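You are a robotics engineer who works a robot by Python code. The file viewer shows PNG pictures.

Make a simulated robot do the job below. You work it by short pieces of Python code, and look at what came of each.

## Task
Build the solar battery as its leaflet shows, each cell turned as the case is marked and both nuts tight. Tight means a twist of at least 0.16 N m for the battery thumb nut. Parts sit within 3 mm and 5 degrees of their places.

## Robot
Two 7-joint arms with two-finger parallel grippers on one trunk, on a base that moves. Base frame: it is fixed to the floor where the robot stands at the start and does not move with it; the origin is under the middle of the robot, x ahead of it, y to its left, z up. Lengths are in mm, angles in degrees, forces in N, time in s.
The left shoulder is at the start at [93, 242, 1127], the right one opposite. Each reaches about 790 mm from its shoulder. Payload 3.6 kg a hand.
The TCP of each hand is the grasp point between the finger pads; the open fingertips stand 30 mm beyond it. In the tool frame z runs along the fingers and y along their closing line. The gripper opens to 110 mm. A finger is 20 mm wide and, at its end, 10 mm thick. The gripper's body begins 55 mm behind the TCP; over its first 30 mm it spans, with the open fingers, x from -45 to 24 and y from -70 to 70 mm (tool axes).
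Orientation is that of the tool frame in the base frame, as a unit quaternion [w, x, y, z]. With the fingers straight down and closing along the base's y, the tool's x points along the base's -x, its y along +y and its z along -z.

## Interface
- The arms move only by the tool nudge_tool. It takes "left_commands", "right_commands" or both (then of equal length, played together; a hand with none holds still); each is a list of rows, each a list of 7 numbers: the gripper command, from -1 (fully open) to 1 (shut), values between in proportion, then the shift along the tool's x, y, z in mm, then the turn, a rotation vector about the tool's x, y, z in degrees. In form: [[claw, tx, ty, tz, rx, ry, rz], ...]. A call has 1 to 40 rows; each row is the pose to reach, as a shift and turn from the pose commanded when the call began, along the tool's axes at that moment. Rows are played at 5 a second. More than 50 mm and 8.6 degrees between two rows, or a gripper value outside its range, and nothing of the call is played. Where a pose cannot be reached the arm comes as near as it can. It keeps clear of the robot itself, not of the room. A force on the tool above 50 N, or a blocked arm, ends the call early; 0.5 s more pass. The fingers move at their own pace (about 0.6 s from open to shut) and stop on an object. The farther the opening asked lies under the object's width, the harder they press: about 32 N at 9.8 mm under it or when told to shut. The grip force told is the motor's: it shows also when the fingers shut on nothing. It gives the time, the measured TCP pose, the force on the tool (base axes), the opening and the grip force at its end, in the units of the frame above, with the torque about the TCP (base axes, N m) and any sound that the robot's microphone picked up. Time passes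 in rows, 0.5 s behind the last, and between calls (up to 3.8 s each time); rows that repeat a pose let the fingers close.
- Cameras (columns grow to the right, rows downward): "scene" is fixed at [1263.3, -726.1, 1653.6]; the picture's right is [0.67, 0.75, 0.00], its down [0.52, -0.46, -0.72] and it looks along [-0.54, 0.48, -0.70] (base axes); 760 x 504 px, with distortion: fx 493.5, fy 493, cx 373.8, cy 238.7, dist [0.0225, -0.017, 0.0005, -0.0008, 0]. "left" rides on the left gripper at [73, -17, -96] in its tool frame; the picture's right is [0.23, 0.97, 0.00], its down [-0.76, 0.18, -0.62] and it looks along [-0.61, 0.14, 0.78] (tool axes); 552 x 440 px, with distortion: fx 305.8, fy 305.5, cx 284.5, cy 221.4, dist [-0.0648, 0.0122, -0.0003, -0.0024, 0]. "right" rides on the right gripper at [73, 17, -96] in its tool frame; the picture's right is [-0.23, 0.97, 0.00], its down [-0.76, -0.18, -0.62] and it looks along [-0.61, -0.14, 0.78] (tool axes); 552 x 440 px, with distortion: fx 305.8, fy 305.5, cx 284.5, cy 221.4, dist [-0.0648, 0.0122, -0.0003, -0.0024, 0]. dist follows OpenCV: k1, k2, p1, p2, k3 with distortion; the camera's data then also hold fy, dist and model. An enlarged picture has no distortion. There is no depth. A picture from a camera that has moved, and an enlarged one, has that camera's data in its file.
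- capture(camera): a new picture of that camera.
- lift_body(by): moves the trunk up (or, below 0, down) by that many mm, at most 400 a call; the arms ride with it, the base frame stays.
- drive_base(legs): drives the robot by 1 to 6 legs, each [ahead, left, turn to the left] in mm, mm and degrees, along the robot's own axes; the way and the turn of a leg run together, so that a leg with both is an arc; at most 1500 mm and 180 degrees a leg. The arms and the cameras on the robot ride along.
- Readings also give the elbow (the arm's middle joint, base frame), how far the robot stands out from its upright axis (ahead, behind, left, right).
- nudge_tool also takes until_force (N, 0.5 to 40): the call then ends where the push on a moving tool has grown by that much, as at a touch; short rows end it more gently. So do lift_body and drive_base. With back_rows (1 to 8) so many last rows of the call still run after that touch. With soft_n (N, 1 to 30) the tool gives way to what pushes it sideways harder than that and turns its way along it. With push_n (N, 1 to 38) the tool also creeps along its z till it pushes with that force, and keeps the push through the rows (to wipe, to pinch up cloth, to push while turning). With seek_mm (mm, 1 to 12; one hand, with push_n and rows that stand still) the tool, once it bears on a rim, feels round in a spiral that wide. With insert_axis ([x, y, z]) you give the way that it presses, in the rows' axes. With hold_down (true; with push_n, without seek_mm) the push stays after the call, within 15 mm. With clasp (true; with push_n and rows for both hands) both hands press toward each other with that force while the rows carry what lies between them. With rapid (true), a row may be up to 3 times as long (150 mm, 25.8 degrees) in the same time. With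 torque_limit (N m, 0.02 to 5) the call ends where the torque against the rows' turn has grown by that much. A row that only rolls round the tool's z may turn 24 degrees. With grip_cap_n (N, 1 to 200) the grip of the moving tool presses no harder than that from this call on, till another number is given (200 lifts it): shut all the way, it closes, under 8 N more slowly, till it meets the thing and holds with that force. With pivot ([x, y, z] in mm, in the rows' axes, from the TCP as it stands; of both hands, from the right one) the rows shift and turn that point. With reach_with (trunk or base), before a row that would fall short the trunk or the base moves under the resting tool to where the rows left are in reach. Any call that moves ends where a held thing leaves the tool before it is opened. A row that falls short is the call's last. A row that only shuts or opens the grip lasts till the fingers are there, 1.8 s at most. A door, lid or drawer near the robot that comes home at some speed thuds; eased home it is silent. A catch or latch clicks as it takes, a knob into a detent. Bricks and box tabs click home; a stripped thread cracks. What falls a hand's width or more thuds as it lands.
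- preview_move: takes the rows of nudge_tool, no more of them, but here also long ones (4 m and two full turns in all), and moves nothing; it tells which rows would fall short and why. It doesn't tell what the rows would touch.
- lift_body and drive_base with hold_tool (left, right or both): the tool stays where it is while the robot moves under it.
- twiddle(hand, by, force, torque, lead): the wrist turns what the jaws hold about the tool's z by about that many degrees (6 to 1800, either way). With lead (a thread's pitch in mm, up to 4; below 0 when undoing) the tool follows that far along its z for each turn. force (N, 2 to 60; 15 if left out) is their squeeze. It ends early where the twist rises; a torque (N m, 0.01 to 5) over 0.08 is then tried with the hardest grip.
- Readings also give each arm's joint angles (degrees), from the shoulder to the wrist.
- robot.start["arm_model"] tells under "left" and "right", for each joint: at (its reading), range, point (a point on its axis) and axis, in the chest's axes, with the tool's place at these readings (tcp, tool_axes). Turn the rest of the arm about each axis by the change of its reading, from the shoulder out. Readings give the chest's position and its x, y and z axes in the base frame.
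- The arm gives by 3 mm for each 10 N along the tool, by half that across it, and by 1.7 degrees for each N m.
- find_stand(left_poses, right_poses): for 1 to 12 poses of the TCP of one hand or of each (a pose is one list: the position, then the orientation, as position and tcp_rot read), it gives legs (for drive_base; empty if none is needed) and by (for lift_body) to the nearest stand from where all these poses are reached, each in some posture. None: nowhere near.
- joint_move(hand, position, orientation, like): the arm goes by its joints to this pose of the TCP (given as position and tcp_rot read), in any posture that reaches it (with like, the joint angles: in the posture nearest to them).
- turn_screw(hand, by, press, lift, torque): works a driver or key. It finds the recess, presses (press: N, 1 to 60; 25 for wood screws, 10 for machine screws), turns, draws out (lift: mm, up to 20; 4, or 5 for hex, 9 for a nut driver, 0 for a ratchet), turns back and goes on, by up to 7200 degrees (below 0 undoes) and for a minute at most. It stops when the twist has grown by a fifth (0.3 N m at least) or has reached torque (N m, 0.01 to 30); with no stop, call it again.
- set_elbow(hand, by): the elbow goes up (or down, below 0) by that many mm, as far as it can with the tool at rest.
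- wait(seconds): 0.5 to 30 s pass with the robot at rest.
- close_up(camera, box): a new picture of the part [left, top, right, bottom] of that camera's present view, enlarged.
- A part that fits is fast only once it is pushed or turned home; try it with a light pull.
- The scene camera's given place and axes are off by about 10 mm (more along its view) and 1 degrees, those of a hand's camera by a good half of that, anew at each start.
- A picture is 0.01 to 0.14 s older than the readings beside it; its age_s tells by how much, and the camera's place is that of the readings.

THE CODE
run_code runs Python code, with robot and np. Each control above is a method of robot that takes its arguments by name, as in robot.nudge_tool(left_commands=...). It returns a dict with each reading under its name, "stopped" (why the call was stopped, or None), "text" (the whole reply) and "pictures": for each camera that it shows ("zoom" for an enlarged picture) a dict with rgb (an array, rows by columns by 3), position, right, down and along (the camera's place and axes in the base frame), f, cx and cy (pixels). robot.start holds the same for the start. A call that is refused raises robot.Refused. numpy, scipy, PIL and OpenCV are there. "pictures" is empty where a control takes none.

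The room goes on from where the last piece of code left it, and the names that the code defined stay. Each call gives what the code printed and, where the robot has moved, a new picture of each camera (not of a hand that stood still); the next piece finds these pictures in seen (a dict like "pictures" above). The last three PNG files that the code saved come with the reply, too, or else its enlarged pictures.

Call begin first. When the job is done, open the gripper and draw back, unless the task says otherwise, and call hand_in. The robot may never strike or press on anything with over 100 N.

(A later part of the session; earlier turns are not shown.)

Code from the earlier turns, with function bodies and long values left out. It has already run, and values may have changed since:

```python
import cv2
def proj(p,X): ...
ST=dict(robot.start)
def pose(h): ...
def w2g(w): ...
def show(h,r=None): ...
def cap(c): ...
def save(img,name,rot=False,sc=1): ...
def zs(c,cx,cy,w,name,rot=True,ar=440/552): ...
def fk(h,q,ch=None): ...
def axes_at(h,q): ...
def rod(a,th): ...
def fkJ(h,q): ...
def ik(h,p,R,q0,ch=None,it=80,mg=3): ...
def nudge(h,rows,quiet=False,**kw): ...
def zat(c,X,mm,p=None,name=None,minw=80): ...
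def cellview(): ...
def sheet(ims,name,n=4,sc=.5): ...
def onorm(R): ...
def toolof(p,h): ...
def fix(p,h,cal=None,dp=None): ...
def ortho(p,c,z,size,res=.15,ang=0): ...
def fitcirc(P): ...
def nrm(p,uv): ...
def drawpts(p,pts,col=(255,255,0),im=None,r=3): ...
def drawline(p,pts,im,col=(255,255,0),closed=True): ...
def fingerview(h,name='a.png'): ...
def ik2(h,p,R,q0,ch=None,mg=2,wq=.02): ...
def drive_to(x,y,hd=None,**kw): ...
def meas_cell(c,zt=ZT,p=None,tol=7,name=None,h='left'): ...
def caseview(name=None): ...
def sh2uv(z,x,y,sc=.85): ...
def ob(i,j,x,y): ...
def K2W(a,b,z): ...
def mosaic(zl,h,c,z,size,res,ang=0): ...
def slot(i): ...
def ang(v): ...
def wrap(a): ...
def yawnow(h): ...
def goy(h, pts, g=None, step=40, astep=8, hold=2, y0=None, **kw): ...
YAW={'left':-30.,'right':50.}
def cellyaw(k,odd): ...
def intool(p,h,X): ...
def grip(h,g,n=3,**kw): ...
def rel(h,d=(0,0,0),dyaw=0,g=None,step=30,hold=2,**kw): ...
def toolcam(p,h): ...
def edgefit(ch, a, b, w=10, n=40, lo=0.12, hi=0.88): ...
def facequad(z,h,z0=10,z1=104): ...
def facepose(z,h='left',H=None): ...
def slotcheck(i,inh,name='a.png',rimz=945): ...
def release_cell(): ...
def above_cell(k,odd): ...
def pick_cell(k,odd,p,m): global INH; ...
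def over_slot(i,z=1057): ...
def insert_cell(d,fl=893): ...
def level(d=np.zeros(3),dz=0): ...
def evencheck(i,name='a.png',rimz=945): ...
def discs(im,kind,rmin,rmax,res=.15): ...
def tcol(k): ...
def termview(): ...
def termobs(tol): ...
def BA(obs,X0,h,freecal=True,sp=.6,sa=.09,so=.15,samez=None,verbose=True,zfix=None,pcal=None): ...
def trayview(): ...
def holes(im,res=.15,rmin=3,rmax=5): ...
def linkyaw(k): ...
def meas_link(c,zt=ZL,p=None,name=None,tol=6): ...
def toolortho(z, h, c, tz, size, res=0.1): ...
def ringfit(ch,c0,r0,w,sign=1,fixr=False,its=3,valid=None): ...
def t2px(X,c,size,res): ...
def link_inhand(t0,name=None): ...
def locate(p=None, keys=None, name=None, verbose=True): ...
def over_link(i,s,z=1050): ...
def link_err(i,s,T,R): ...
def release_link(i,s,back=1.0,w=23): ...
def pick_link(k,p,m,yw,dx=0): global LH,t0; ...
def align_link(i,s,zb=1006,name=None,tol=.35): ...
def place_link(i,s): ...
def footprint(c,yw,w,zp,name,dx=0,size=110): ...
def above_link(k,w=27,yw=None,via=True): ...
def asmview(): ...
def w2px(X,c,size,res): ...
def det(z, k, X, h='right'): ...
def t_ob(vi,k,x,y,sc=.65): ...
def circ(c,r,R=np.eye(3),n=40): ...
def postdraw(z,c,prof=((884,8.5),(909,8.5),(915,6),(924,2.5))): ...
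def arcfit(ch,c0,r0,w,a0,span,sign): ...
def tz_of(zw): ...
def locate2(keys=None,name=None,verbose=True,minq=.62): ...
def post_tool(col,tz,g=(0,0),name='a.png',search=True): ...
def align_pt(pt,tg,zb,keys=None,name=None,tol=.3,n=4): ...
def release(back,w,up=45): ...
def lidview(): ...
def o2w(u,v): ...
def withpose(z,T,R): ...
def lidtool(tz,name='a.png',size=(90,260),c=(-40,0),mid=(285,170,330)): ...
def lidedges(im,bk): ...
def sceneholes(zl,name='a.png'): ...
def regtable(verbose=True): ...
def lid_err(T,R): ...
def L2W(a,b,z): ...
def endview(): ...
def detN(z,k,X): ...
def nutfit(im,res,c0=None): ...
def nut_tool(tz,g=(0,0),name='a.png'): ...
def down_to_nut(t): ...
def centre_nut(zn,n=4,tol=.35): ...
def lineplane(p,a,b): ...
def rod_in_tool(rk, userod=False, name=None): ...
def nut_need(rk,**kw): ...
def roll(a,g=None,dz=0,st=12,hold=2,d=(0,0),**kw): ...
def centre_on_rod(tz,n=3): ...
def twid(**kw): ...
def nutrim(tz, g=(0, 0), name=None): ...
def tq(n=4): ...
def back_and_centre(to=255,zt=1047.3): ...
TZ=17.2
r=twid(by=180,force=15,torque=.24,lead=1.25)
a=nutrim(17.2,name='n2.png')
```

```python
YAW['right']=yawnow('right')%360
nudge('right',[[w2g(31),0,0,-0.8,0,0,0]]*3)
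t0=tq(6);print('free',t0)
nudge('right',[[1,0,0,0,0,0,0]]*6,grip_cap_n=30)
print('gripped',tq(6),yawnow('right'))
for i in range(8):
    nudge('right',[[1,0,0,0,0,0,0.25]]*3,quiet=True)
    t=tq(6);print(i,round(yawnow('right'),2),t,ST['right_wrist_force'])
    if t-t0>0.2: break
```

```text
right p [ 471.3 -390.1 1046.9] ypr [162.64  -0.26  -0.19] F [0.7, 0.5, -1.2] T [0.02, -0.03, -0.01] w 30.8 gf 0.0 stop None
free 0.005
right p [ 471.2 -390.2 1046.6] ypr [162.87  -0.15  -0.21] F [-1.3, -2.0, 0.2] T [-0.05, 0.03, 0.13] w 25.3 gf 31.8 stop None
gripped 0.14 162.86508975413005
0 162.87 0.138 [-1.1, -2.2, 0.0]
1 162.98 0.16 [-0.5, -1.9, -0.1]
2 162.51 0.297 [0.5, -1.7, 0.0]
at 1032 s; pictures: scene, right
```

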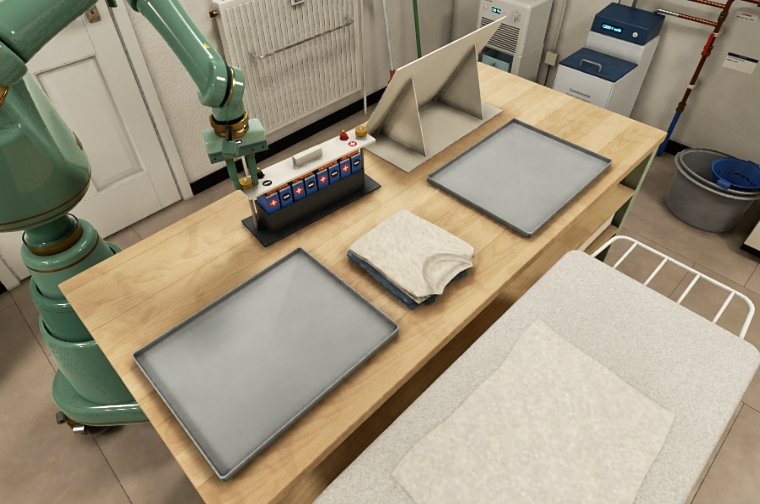

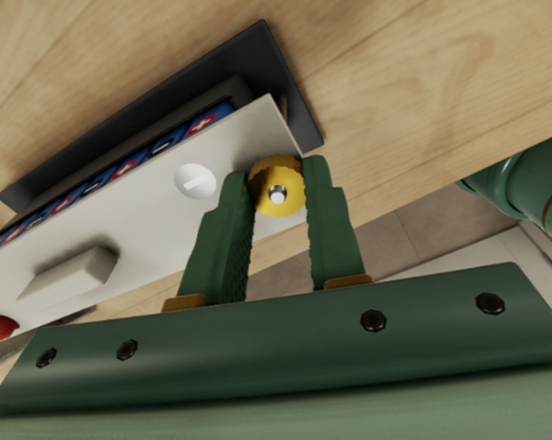

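```python
print(tq(6),yawnow('right'))
nudge('right',[[1,0,0,0,0,0,-0.3]]*2,quiet=True)
nudge('right',[[w2g(34),0,0,0,0,0,0]]*4,grip_cap_n=200)
a=nutrim(18,name='n2.png');print(a)
nudge('right',[[w2g(34),0,0,-10*i,0,0,0] for i in range(1,10)]+[[w2g(34),0,0,-90,0,0,0]]*2)
zs('scene',245,181,126,'s2.png');zs('scene',361,130,126,'s1.png')
```

```text
0.292 162.50794592843516
right p [ 471.4 -389.8 1047.1] ypr [162.17  -0.13  -0.1 ] F [0.8, -0.1, 0.3] T [0.0, 0.01, -0.02] w 34.3 gf 0.1 stop None
[ 1.49  0.86 18.  ]
right p [ 472.1 -391.2 1138.9] ypr [162.17  -0.13  -0.1 ] F [-0.4, -0.2, 0.2] T [0.0, 0.02, -0.01] w 34.3 gf 0.0 stop None
at 1039 s; pictures: scene, right, n2.png, s2.png, s1.png
```

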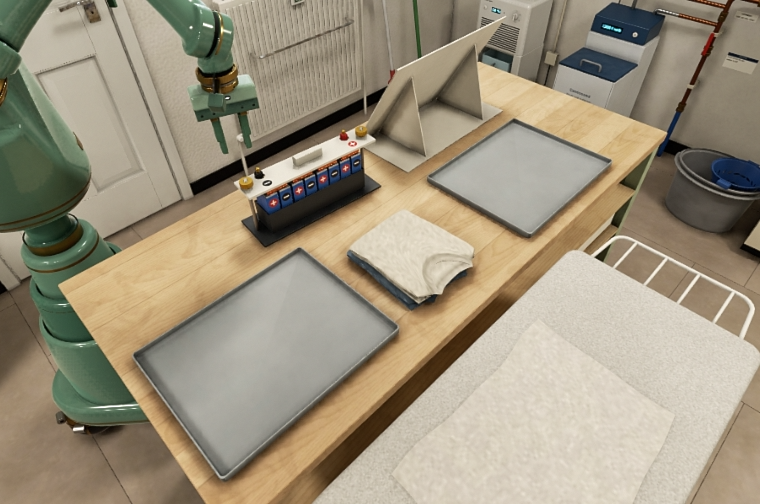

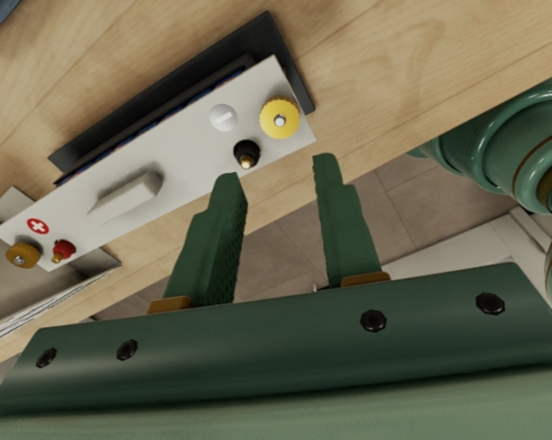

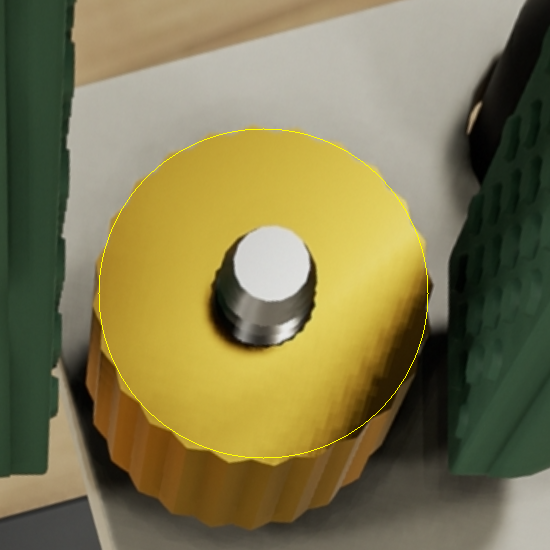

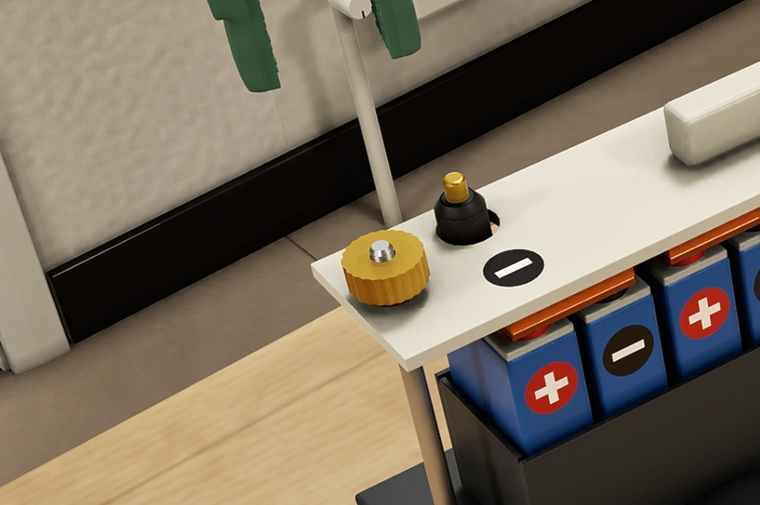

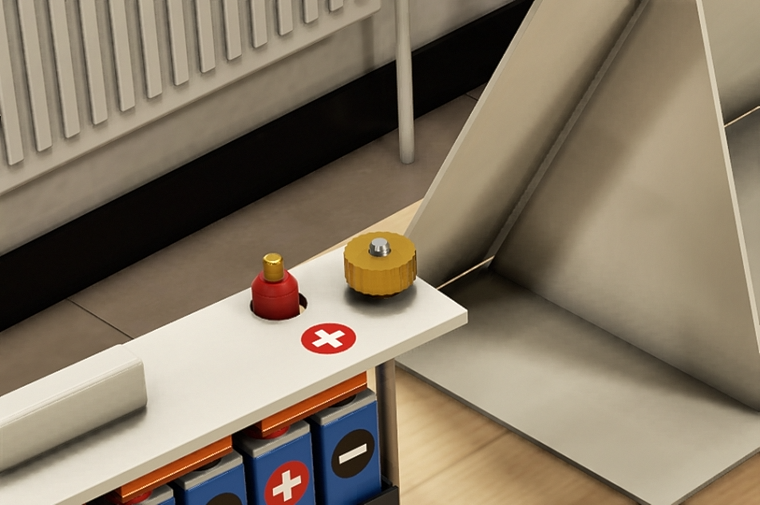

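```python
drive_to(43,-589,81.4)
show('right');show('left');print(ST['robot x, y, heading'],ST['right_joint angles'])
```

```text
[40.2, -587.5, 82.1] None ['time_s: 1042.2', 'left_gripper_width: 110.1', 'left_finger_force: 0.0', 'right_gripper_width: 34.3', 'right_finger_force: 0.0']
right p [ 468.3 -241.4 1137.8] ypr [162.17  -0.13  -0.1 ] F [-0.6, -0.5, -0.6] T [-0.02, -0.02, 0.04] w 34.3 gf 0.0 stop None
left p [-295.4 -131.5 1201.2] ypr [41.73 -0.15  0.07] F [0.3, 1.0, 0.4] T [-0.03, 0.02, 0.01] w 110.1 gf 0.0 stop None
[40.2, -587.5, 82.1] [129.6, -23.8, 126.8, 111.8, 44.0, 72.6, 8.5]
at 1042 s; pictures: scene, right, left
```

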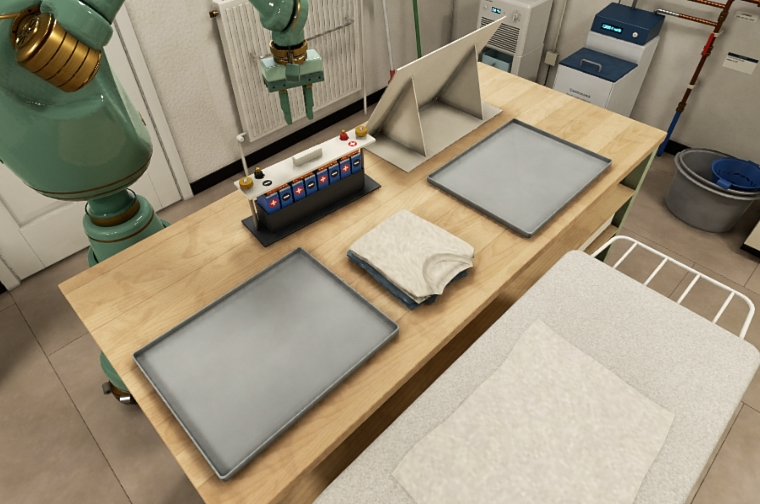

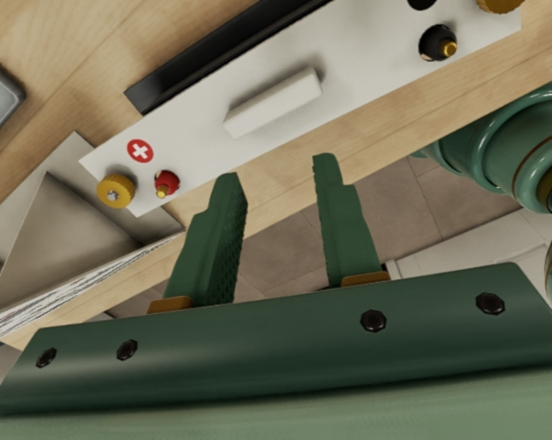

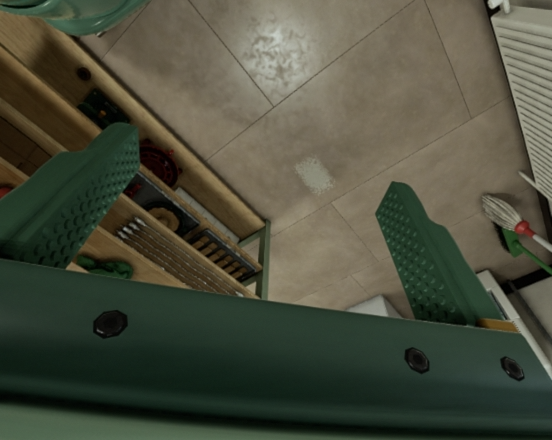

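```python
YAW['right']=yawnow('right')%360
goy('right',[((475,-170,1130),110),((485.5,-91,1110),100)],g=w2g(36),step=25,hold=3)
goy('right',[((485.5,-91,1075),100)],g=w2g(36),step=12,hold=3)
p,R=pose('right');a=nutrim(p[2]-1029.3,name='n1.png');print(a,p+R@a,ST['right_joint angles'])
```

```text
right p [ 486.1  -90.7 1110.6] ypr [99.98  0.15  0.18] F [0.2, -0.1, 0.1] T [-0.01, 0.01, 0.0] w 35.6 gf 0.1 stop None
right p [ 485.2  -91.1 1073.5] ypr [99.82 -0.06 -0.25] F [0.2, -0.4, 0.5] T [0.0, 0.0, -0.03] w 35.6 gf 0.0 stop None
[ 0.68 -0.18 44.2 ] [ 485.67  -91.66 1029.3 ] [103.9, -16.2, 115.3, 68.9, 47.0, 86.6, 88.6]
at 1046 s; pictures: scene, right, n1.png
```

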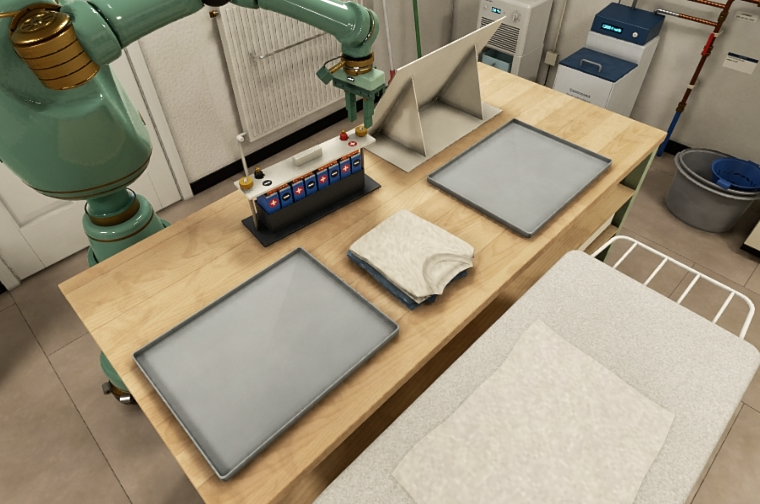

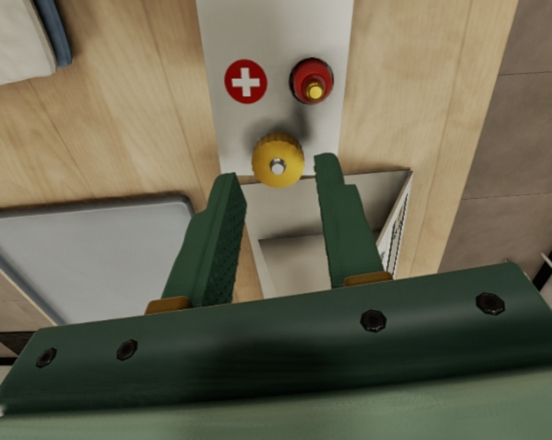

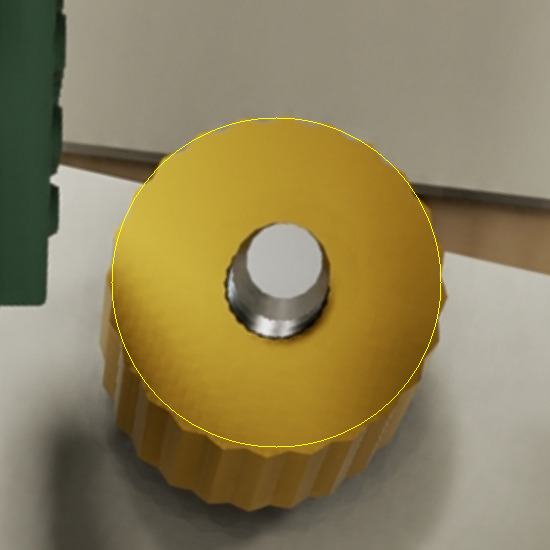

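```python
nudge('right',[[w2g(36),0.2,-0.4,26.5*i/5,0,0,0] for i in range(1,6)]+[[w2g(36),0.2,-0.4,26.5,0,0,0]]*2,until_force=6)
for i in range(3):
    p,R=pose('right');a=nutrim(p[2]-1029.3,name='n1.png');e=a[:2]-np.array([0.4,0.35]);dz=p[2]-1047
    print(a,dz)
    if np.hypot(*e)<0.7 and abs(dz)<1: break
    assert np.hypot(*e)<4 and abs(dz)<5
    nudge('right',[[w2g(36),e[0]*.7,e[1]*.7,dz*.7,0,0,0]]*3)
```

```text
right p [ 484.8  -91.3 1048.9] ypr [99.9  -0.06 -0.25] F [-0.7, 0.8, 0.5] T [0.03, 0.01, 0.0] w 35.6 gf 0.1 stop None
[ 0.28 -0.54 19.6 ] 1.900000000000091
right p [ 486.1  -90.4 1047. ] ypr [99.82 -0.06 -0.25] F [0.7, 0.1, -0.1] T [-0.02, 0.02, 0.01] w 35.6 gf 0.0 stop None
[ 1.02  0.54 17.7 ] 0.0
at 1049 s; pictures: scene, right, n1.png
```

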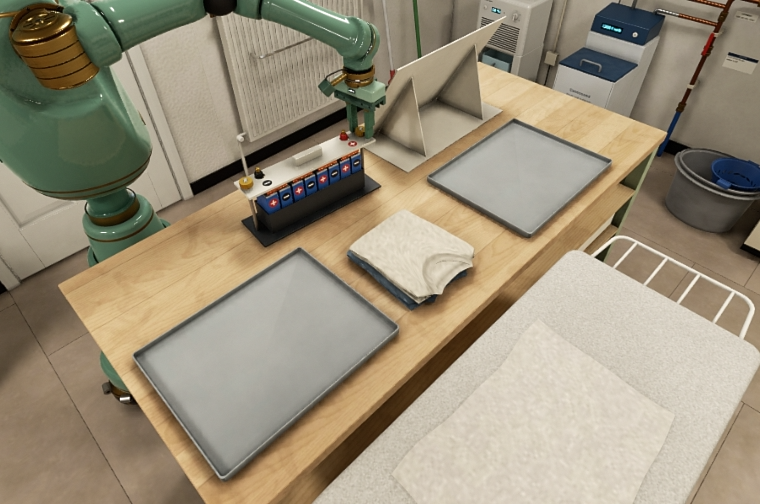

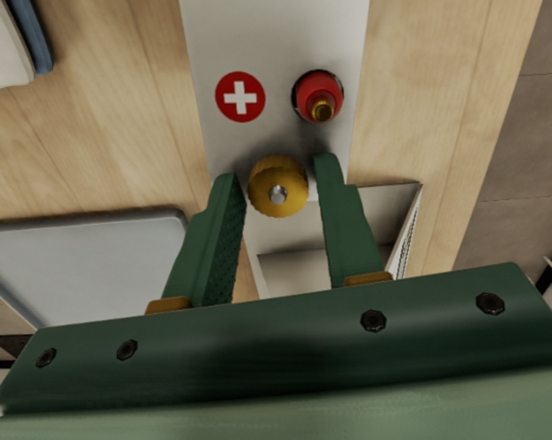

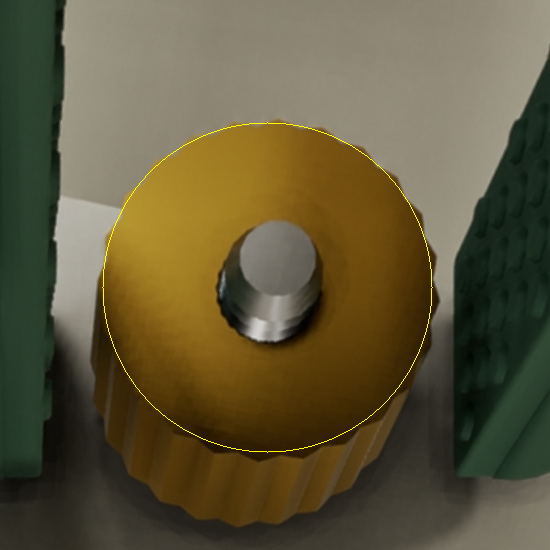

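```python
t0=tq(6);print('free',t0)
nudge('right',[[w2g(30),0,0,0,0,0,0]]*3,quiet=True)
nudge('right',[[1,0,0,0,0,0,0]]*6,grip_cap_n=30)
t=tq(6);print('gripped',t,yawnow('right'))
for i in range(14):
    if t-t0>0.2: break
    nudge('right',[[1,0,0,0,0,0,0.25]]*3,quiet=True)
    t=tq(6);print(i,round(yawnow('right'),2),t,ST['right_wrist_force'])
print(tq(8),yawnow('right'))
```

```text
free -0.017
right p [ 486.   -90.2 1047. ] ypr [99.9   0.01 -0.16] F [-1.4, -0.8, 0.5] T [-0.03, 0.07, -0.02] w 26.9 gf 32.1 stop None
gripped 0.007 99.90434110094573
0 99.82 0.018 [-0.8, -0.4, 0.0]
1 99.66 0.112 [-3.3, 0.2, 1.4]
2 99.66 0.083 [-1.6, -0.1, 0.4]
3 99.24 0.065 [-1.9, 2.7, 2.0]
4 98.76 0.075 [2.1, 0.9, 1.8]
5 98.76 0.047 [1.2, 0.9, 2.2]
6 98.35 0.105 [-0.4, -1.6, 1.5]
7 98.35 0.093 [0.7, -2.1, 0.2]
8 98.03 0.072 [-2.9, 0.9, 2.2]
9 97.54 0.053 [0.1, -2.0, 1.0]
10 97.54 0.048 [0.1, -1.4, 1.5]
11 97.13 0.047 [-0.2, -2.1, 1.5]
12 97.13 0.033 [-0.6, -1.9, 1.6]
13 96.65 0.023 [-1.7, 0.4, 0.6]
-0.014 96.48570261580068
at 1113 s; pictures: scene, right
```

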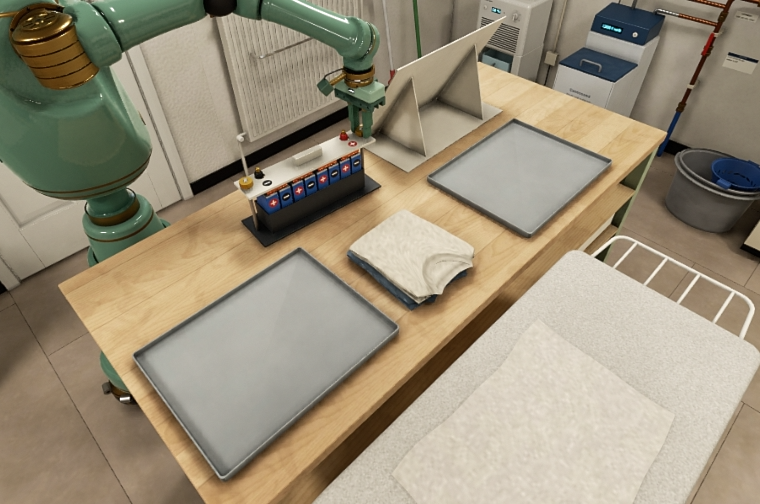

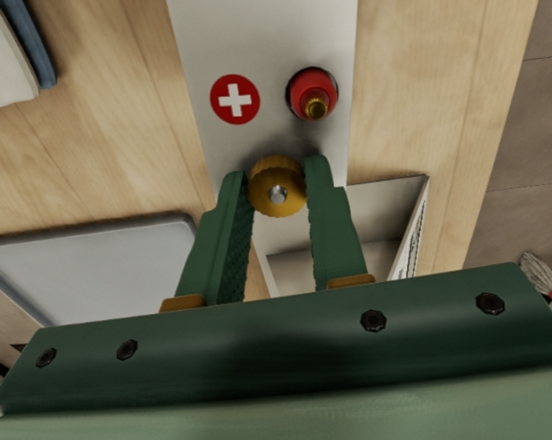

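```python
nutrim(17.7,name='a0.png')
log=[]
for i in range(16):
    nudge('right',[[1,0,0,0,0,0,0.5]]*2,quiet=True)
    t=tq(2);print(i,round(yawnow('right'),2),t,ST['right_wrist_force'],ST['right_gripper_width'])
    if t>0.2: break
nutrim(17.7,name='a1.png')
```

```text
0 96.08 0.05 [-3.3, 0.5, 1.1] 26.6
1 95.68 0.075 [-0.4, -1.4, 1.2] 26.6
2 95.35 0.04 [0.3, -2.2, 0.3] 26.5
3 94.62 0.025 [0.8, 1.6, 1.7] 26.5
4 94.13 0.05 [2.6, 1.8, 3.3] 26.6
5 93.81 0.075 [2.6, 1.3, 1.7] 26.6
6 93.24 -0.035 [0.3, 2.3, 2.1] 26.6
7 92.75 0.015 [-0.2, -1.1, 0.0] 26.4
8 92.43 -0.01 [0.3, -1.7, 1.6] 26.4
9 91.62 -0.04 [0.3, 2.2, 2.5] 26.3
10 90.97 -0.035 [0.8, 2.4, 0.9] 25.9
11 90.32 -0.035 [-2.0, 1.4, 1.2] 25.9
12 89.84 -0.035 [-0.8, -0.3, 1.8] 25.8
13 89.35 -0.05 [0.8, -1.2, 1.5] 26.0
14 89.35 -0.075 [0.0, -1.6, 1.5] 26.0
15 88.54 -0.05 [2.1, 2.2, 2.1] 25.9
at 1137 s; pictures: scene, right, a0.png, a1.png
```

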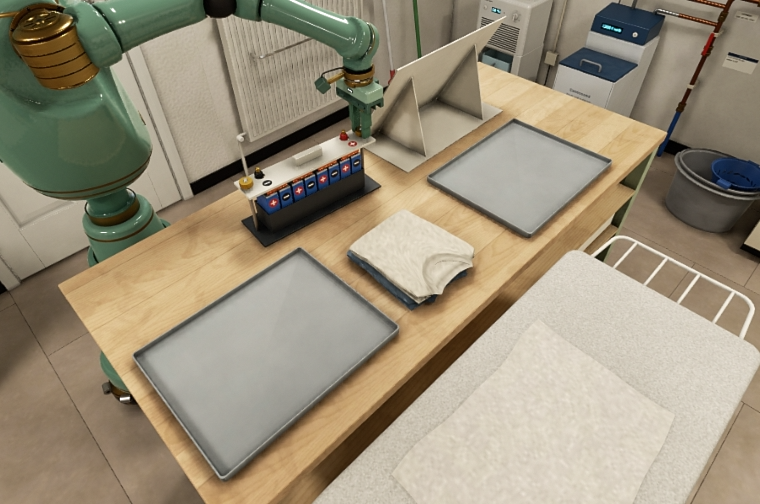

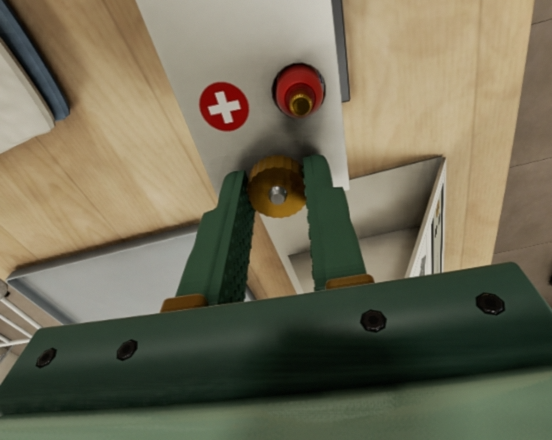

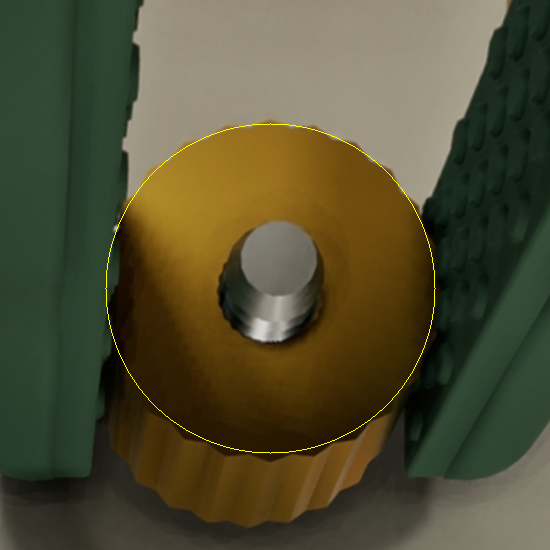

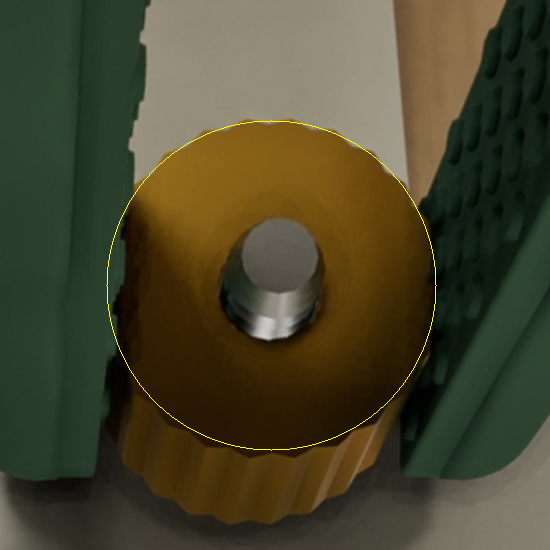

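```python
def knurl(tz,name=None):
    p=cap('right');tc=toolcam(p,'right');uv=proj(tc,[0,0,tz+5])[0];z=zs('right',uv[0],uv[1],140,None)
    im,bk=toolortho(z,'right',(0,0),tz,44,.08);f=im.astype(np.float32);ch=(f[...,0]-f[...,2])/(f.sum(2)+20)
    c,q=arcfit(ch,(274.5,274.5),13.2/.08,40,-80,70,-1)
    # brightness along the flank just under the near rim
    ang=np.radians(np.arange(-37.5,37.5,.25));g=f.sum(2);out=[]
    for dy in (22,30,38):
        xs=c[0]+np.sin(ang)*13.3/.08-dy*0.15;ys=c[1]+np.cos(ang)*13.3/.08+dy
        v=cv2.remap(g,xs[None].astype(np.float32),ys[None].astype(np.float32),cv2.INTER_LINEAR)[0]
        v=v-np.polyval(np.polyfit(ang,v,2),ang);out.append(np.sum(v*np.exp(1j*24*ang)))
    ph=np.degrees(np.angle(sum(out)))/24
    if name: save(im,name)
    return round(ph,1),round((ph+yawnow('right'))%15,1)
print(knurl(17.7))
for i in range(24):
    nudge('right',[[1,0,0,0,0,0,0.5]]*2,quiet=True)
    t=tq(2);print(i,round(yawnow('right'),2),t,ST['right_wrist_force'],ST['right_gripper_width'],knurl(17.7) if i%3==2 else '')
    if t>0.19: break
print(knurl(17.7,'a2.png'),tq(6))
```

```text
(np.float64(7.4), np.float64(5.9))
0 87.89 -0.085 [1.0, 3.3, 2.2] 25.8 
1 87.25 -0.11 [2.1, 0.7, 1.6] 25.9 
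2 86.84 -0.08 [-1.0, -1.5, 0.6] 25.9 (np.float64(-5.8), np.float64(6.1))
3 86.44 -0.14 [0.6, -0.9, 1.9] 25.8 
4 85.7 -0.13 [0.5, 2.5, 1.3] 25.3 
5 85.38 -0.175 [0.6, -1.0, 1.1] 25.3 (np.float64(-4.2), np.float64(6.1))
6 85.06 -0.15 [0.3, -1.1, 0.8] 25.6 
7 84.32 -0.13 [-0.4, -1.6, 1.3] 25.5 
8 84.0 -0.035 [-2.0, 0.8, 1.3] 25.5 (np.float64(-3.2), np.float64(5.8))
9 83.68 0.01 [0.0, -1.0, 0.2] 25.3 
10 83.19 0.065 [2.5, 1.7, 2.8] 25.3 
11 82.78 0.105 [-1.8, 1.1, 1.6] 25.3 (np.float64(-1.9), np.float64(5.9))
12 82.46 0.125 [-3.0, 0.0, 1.6] 25.3 
13 81.97 0.185 [-2.5, 0.7, 1.1] 25.2 
14 81.4 0.27 [-3.0, 0.5, 1.3] 25.2 (np.float64(-0.7), np.float64(5.7))
(np.float64(-0.9), np.float64(5.5)) 0.23
at 1163 s; pictures: scene, right, a2.png
```

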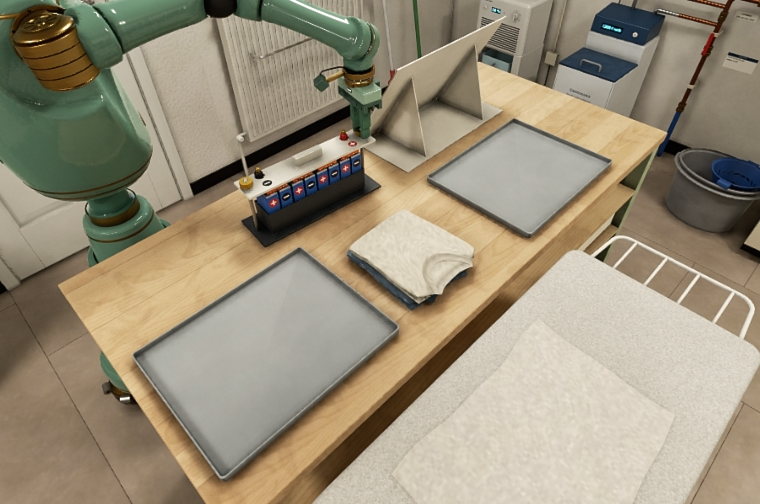

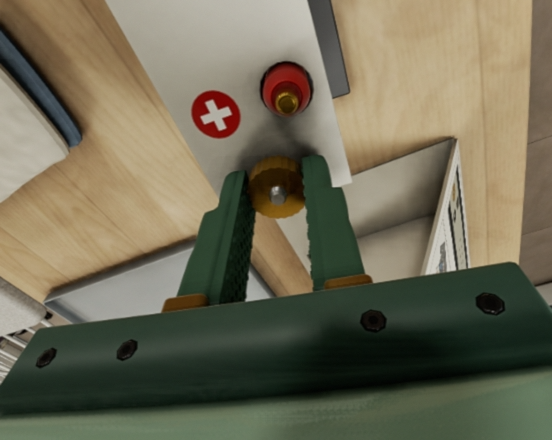

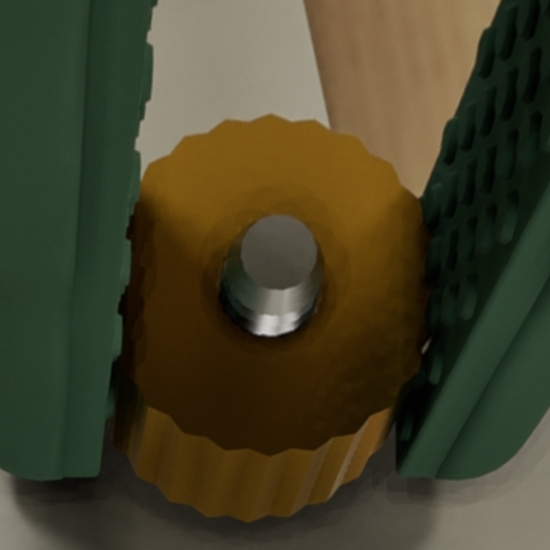

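```python
print(tq(6))
nudge('right',[[w2g(36),0,0,0,0,0,0]]*4,grip_cap_n=200)
print(knurl(17.7))
nudge('right',[[w2g(36),0,0,-12*i,0,0,0] for i in range(1,9)]+[[w2g(36),0,0,-96,0,0,0]]*2)
YAW['right']=yawnow('right')%360
goy('right',[((440,-240,1190),40),((400,-260,1200),0)],g=-1,step=25,hold=3)
zs('scene',308,180,200,'s1.png')
```

```text
0.218
right p [ 486.3  -90.7 1046.5] ypr [80.83 -0.24  0.1 ] F [-0.1, 0.0, 0.0] T [0.0, 0.0, 0.01] w 36.0 gf 0.1 stop None
(np.float64(0.6), np.float64(6.4))
right p [ 484.8  -91.6 1141.2] ypr [80.83 -0.24  0.1 ] F [0.5, 0.0, 0.5] T [0.02, 0.0, 0.01] w 36.0 gf 0.0 stop None
right p [ 418.4 -252.1 1196.8] ypr [16.55  0.1   0.13] F [1.2, -0.6, -0.3] T [0.0, -0.01, 0.0] w 109.8 gf 0.1 stop None
  >> right hand out of reach, approached as far as the arm can: row 11 (row 11: joint 2, 7 at its end (1 is at the shoulder); short by 10.0 mm and 8.0 degrees)
at 1172 s; pictures: scene, right, s1.png
```

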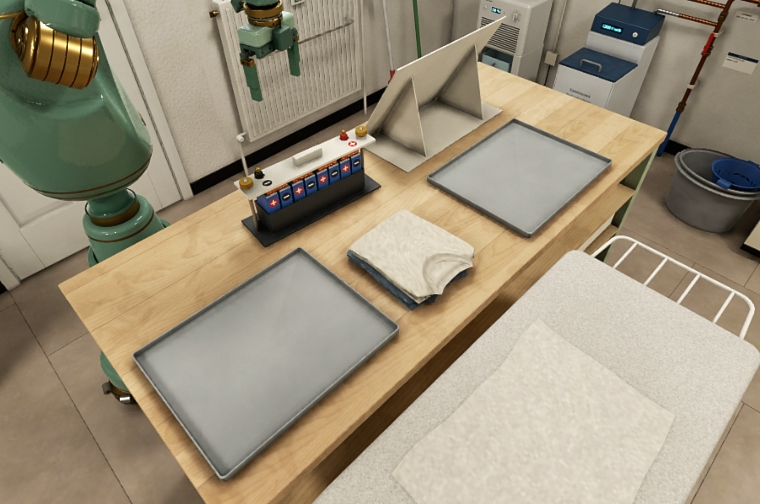

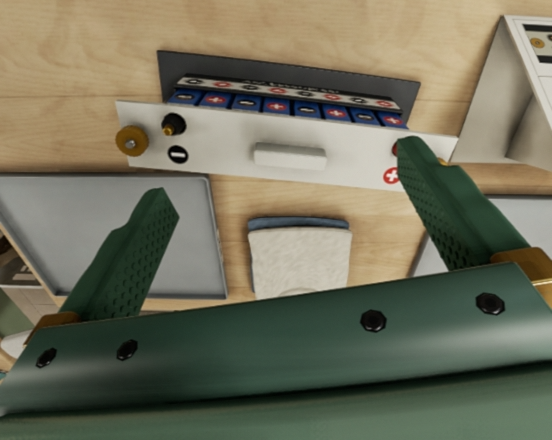

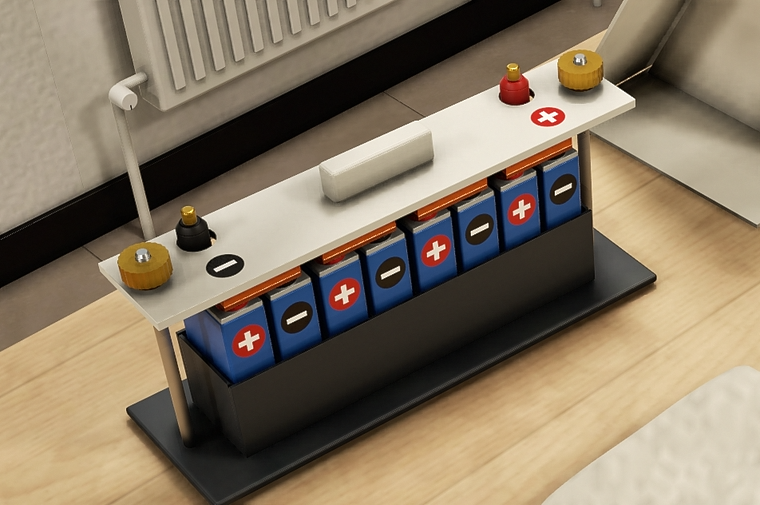

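```python
YAW['right']=yawnow('right')
zs('right',285,115,300,'f1.png')
goy('right',[((400,-200,1215),50),((330,-150,1220),60)],g=-1,step=25,hold=3)
zs('scene',308,180,200,'s1.png')
show('left')
```

```text
right p [ 395.  -192.8 1215.5] ypr [51.18  0.21  0.1 ] F [-0.4, -0.2, -0.2] T [-0.02, 0.01, -0.01] w 109.8 gf 0.1 stop None
  >> right hand out of reach, approached as far as the arm can: row 6 (row 6: joint 2, 3 at its end (1 is at the shoulder); short by 12.0 mm and 1.0 degrees)
left p [-295.2 -132.1 1201.7] ypr [41.73 -0.19  0.17] F [-0.3, -0.1, -0.1] T [0.0, -0.02, 0.01] w 110.1 gf 0.0 stop None
at 1174 s; pictures: scene, right, f1.png, s1.png
```

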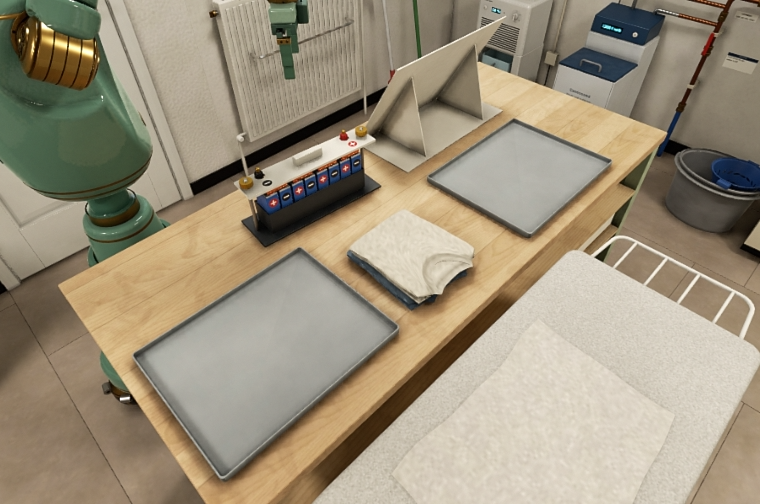

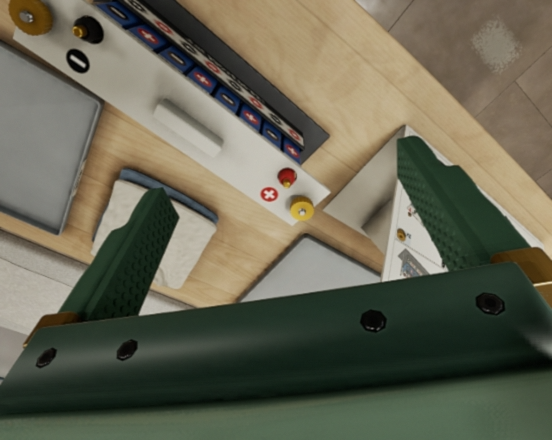

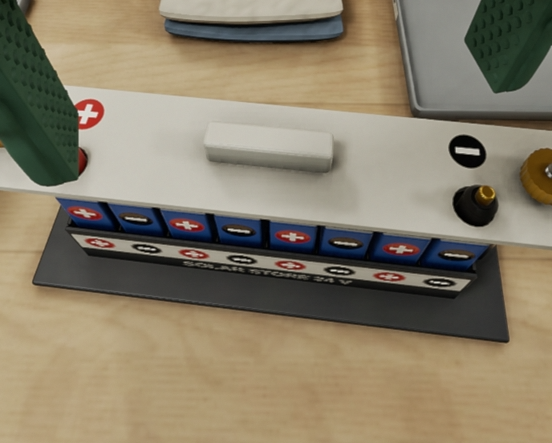

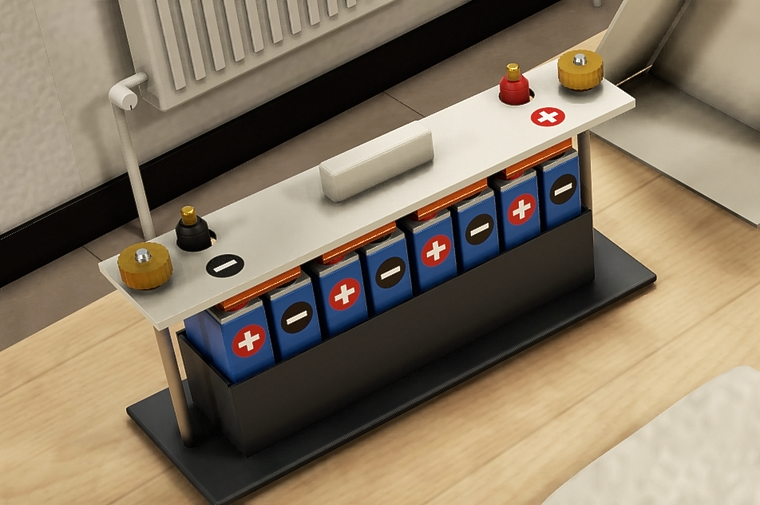

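Request:
hand_in()

```text
Handed in.
```

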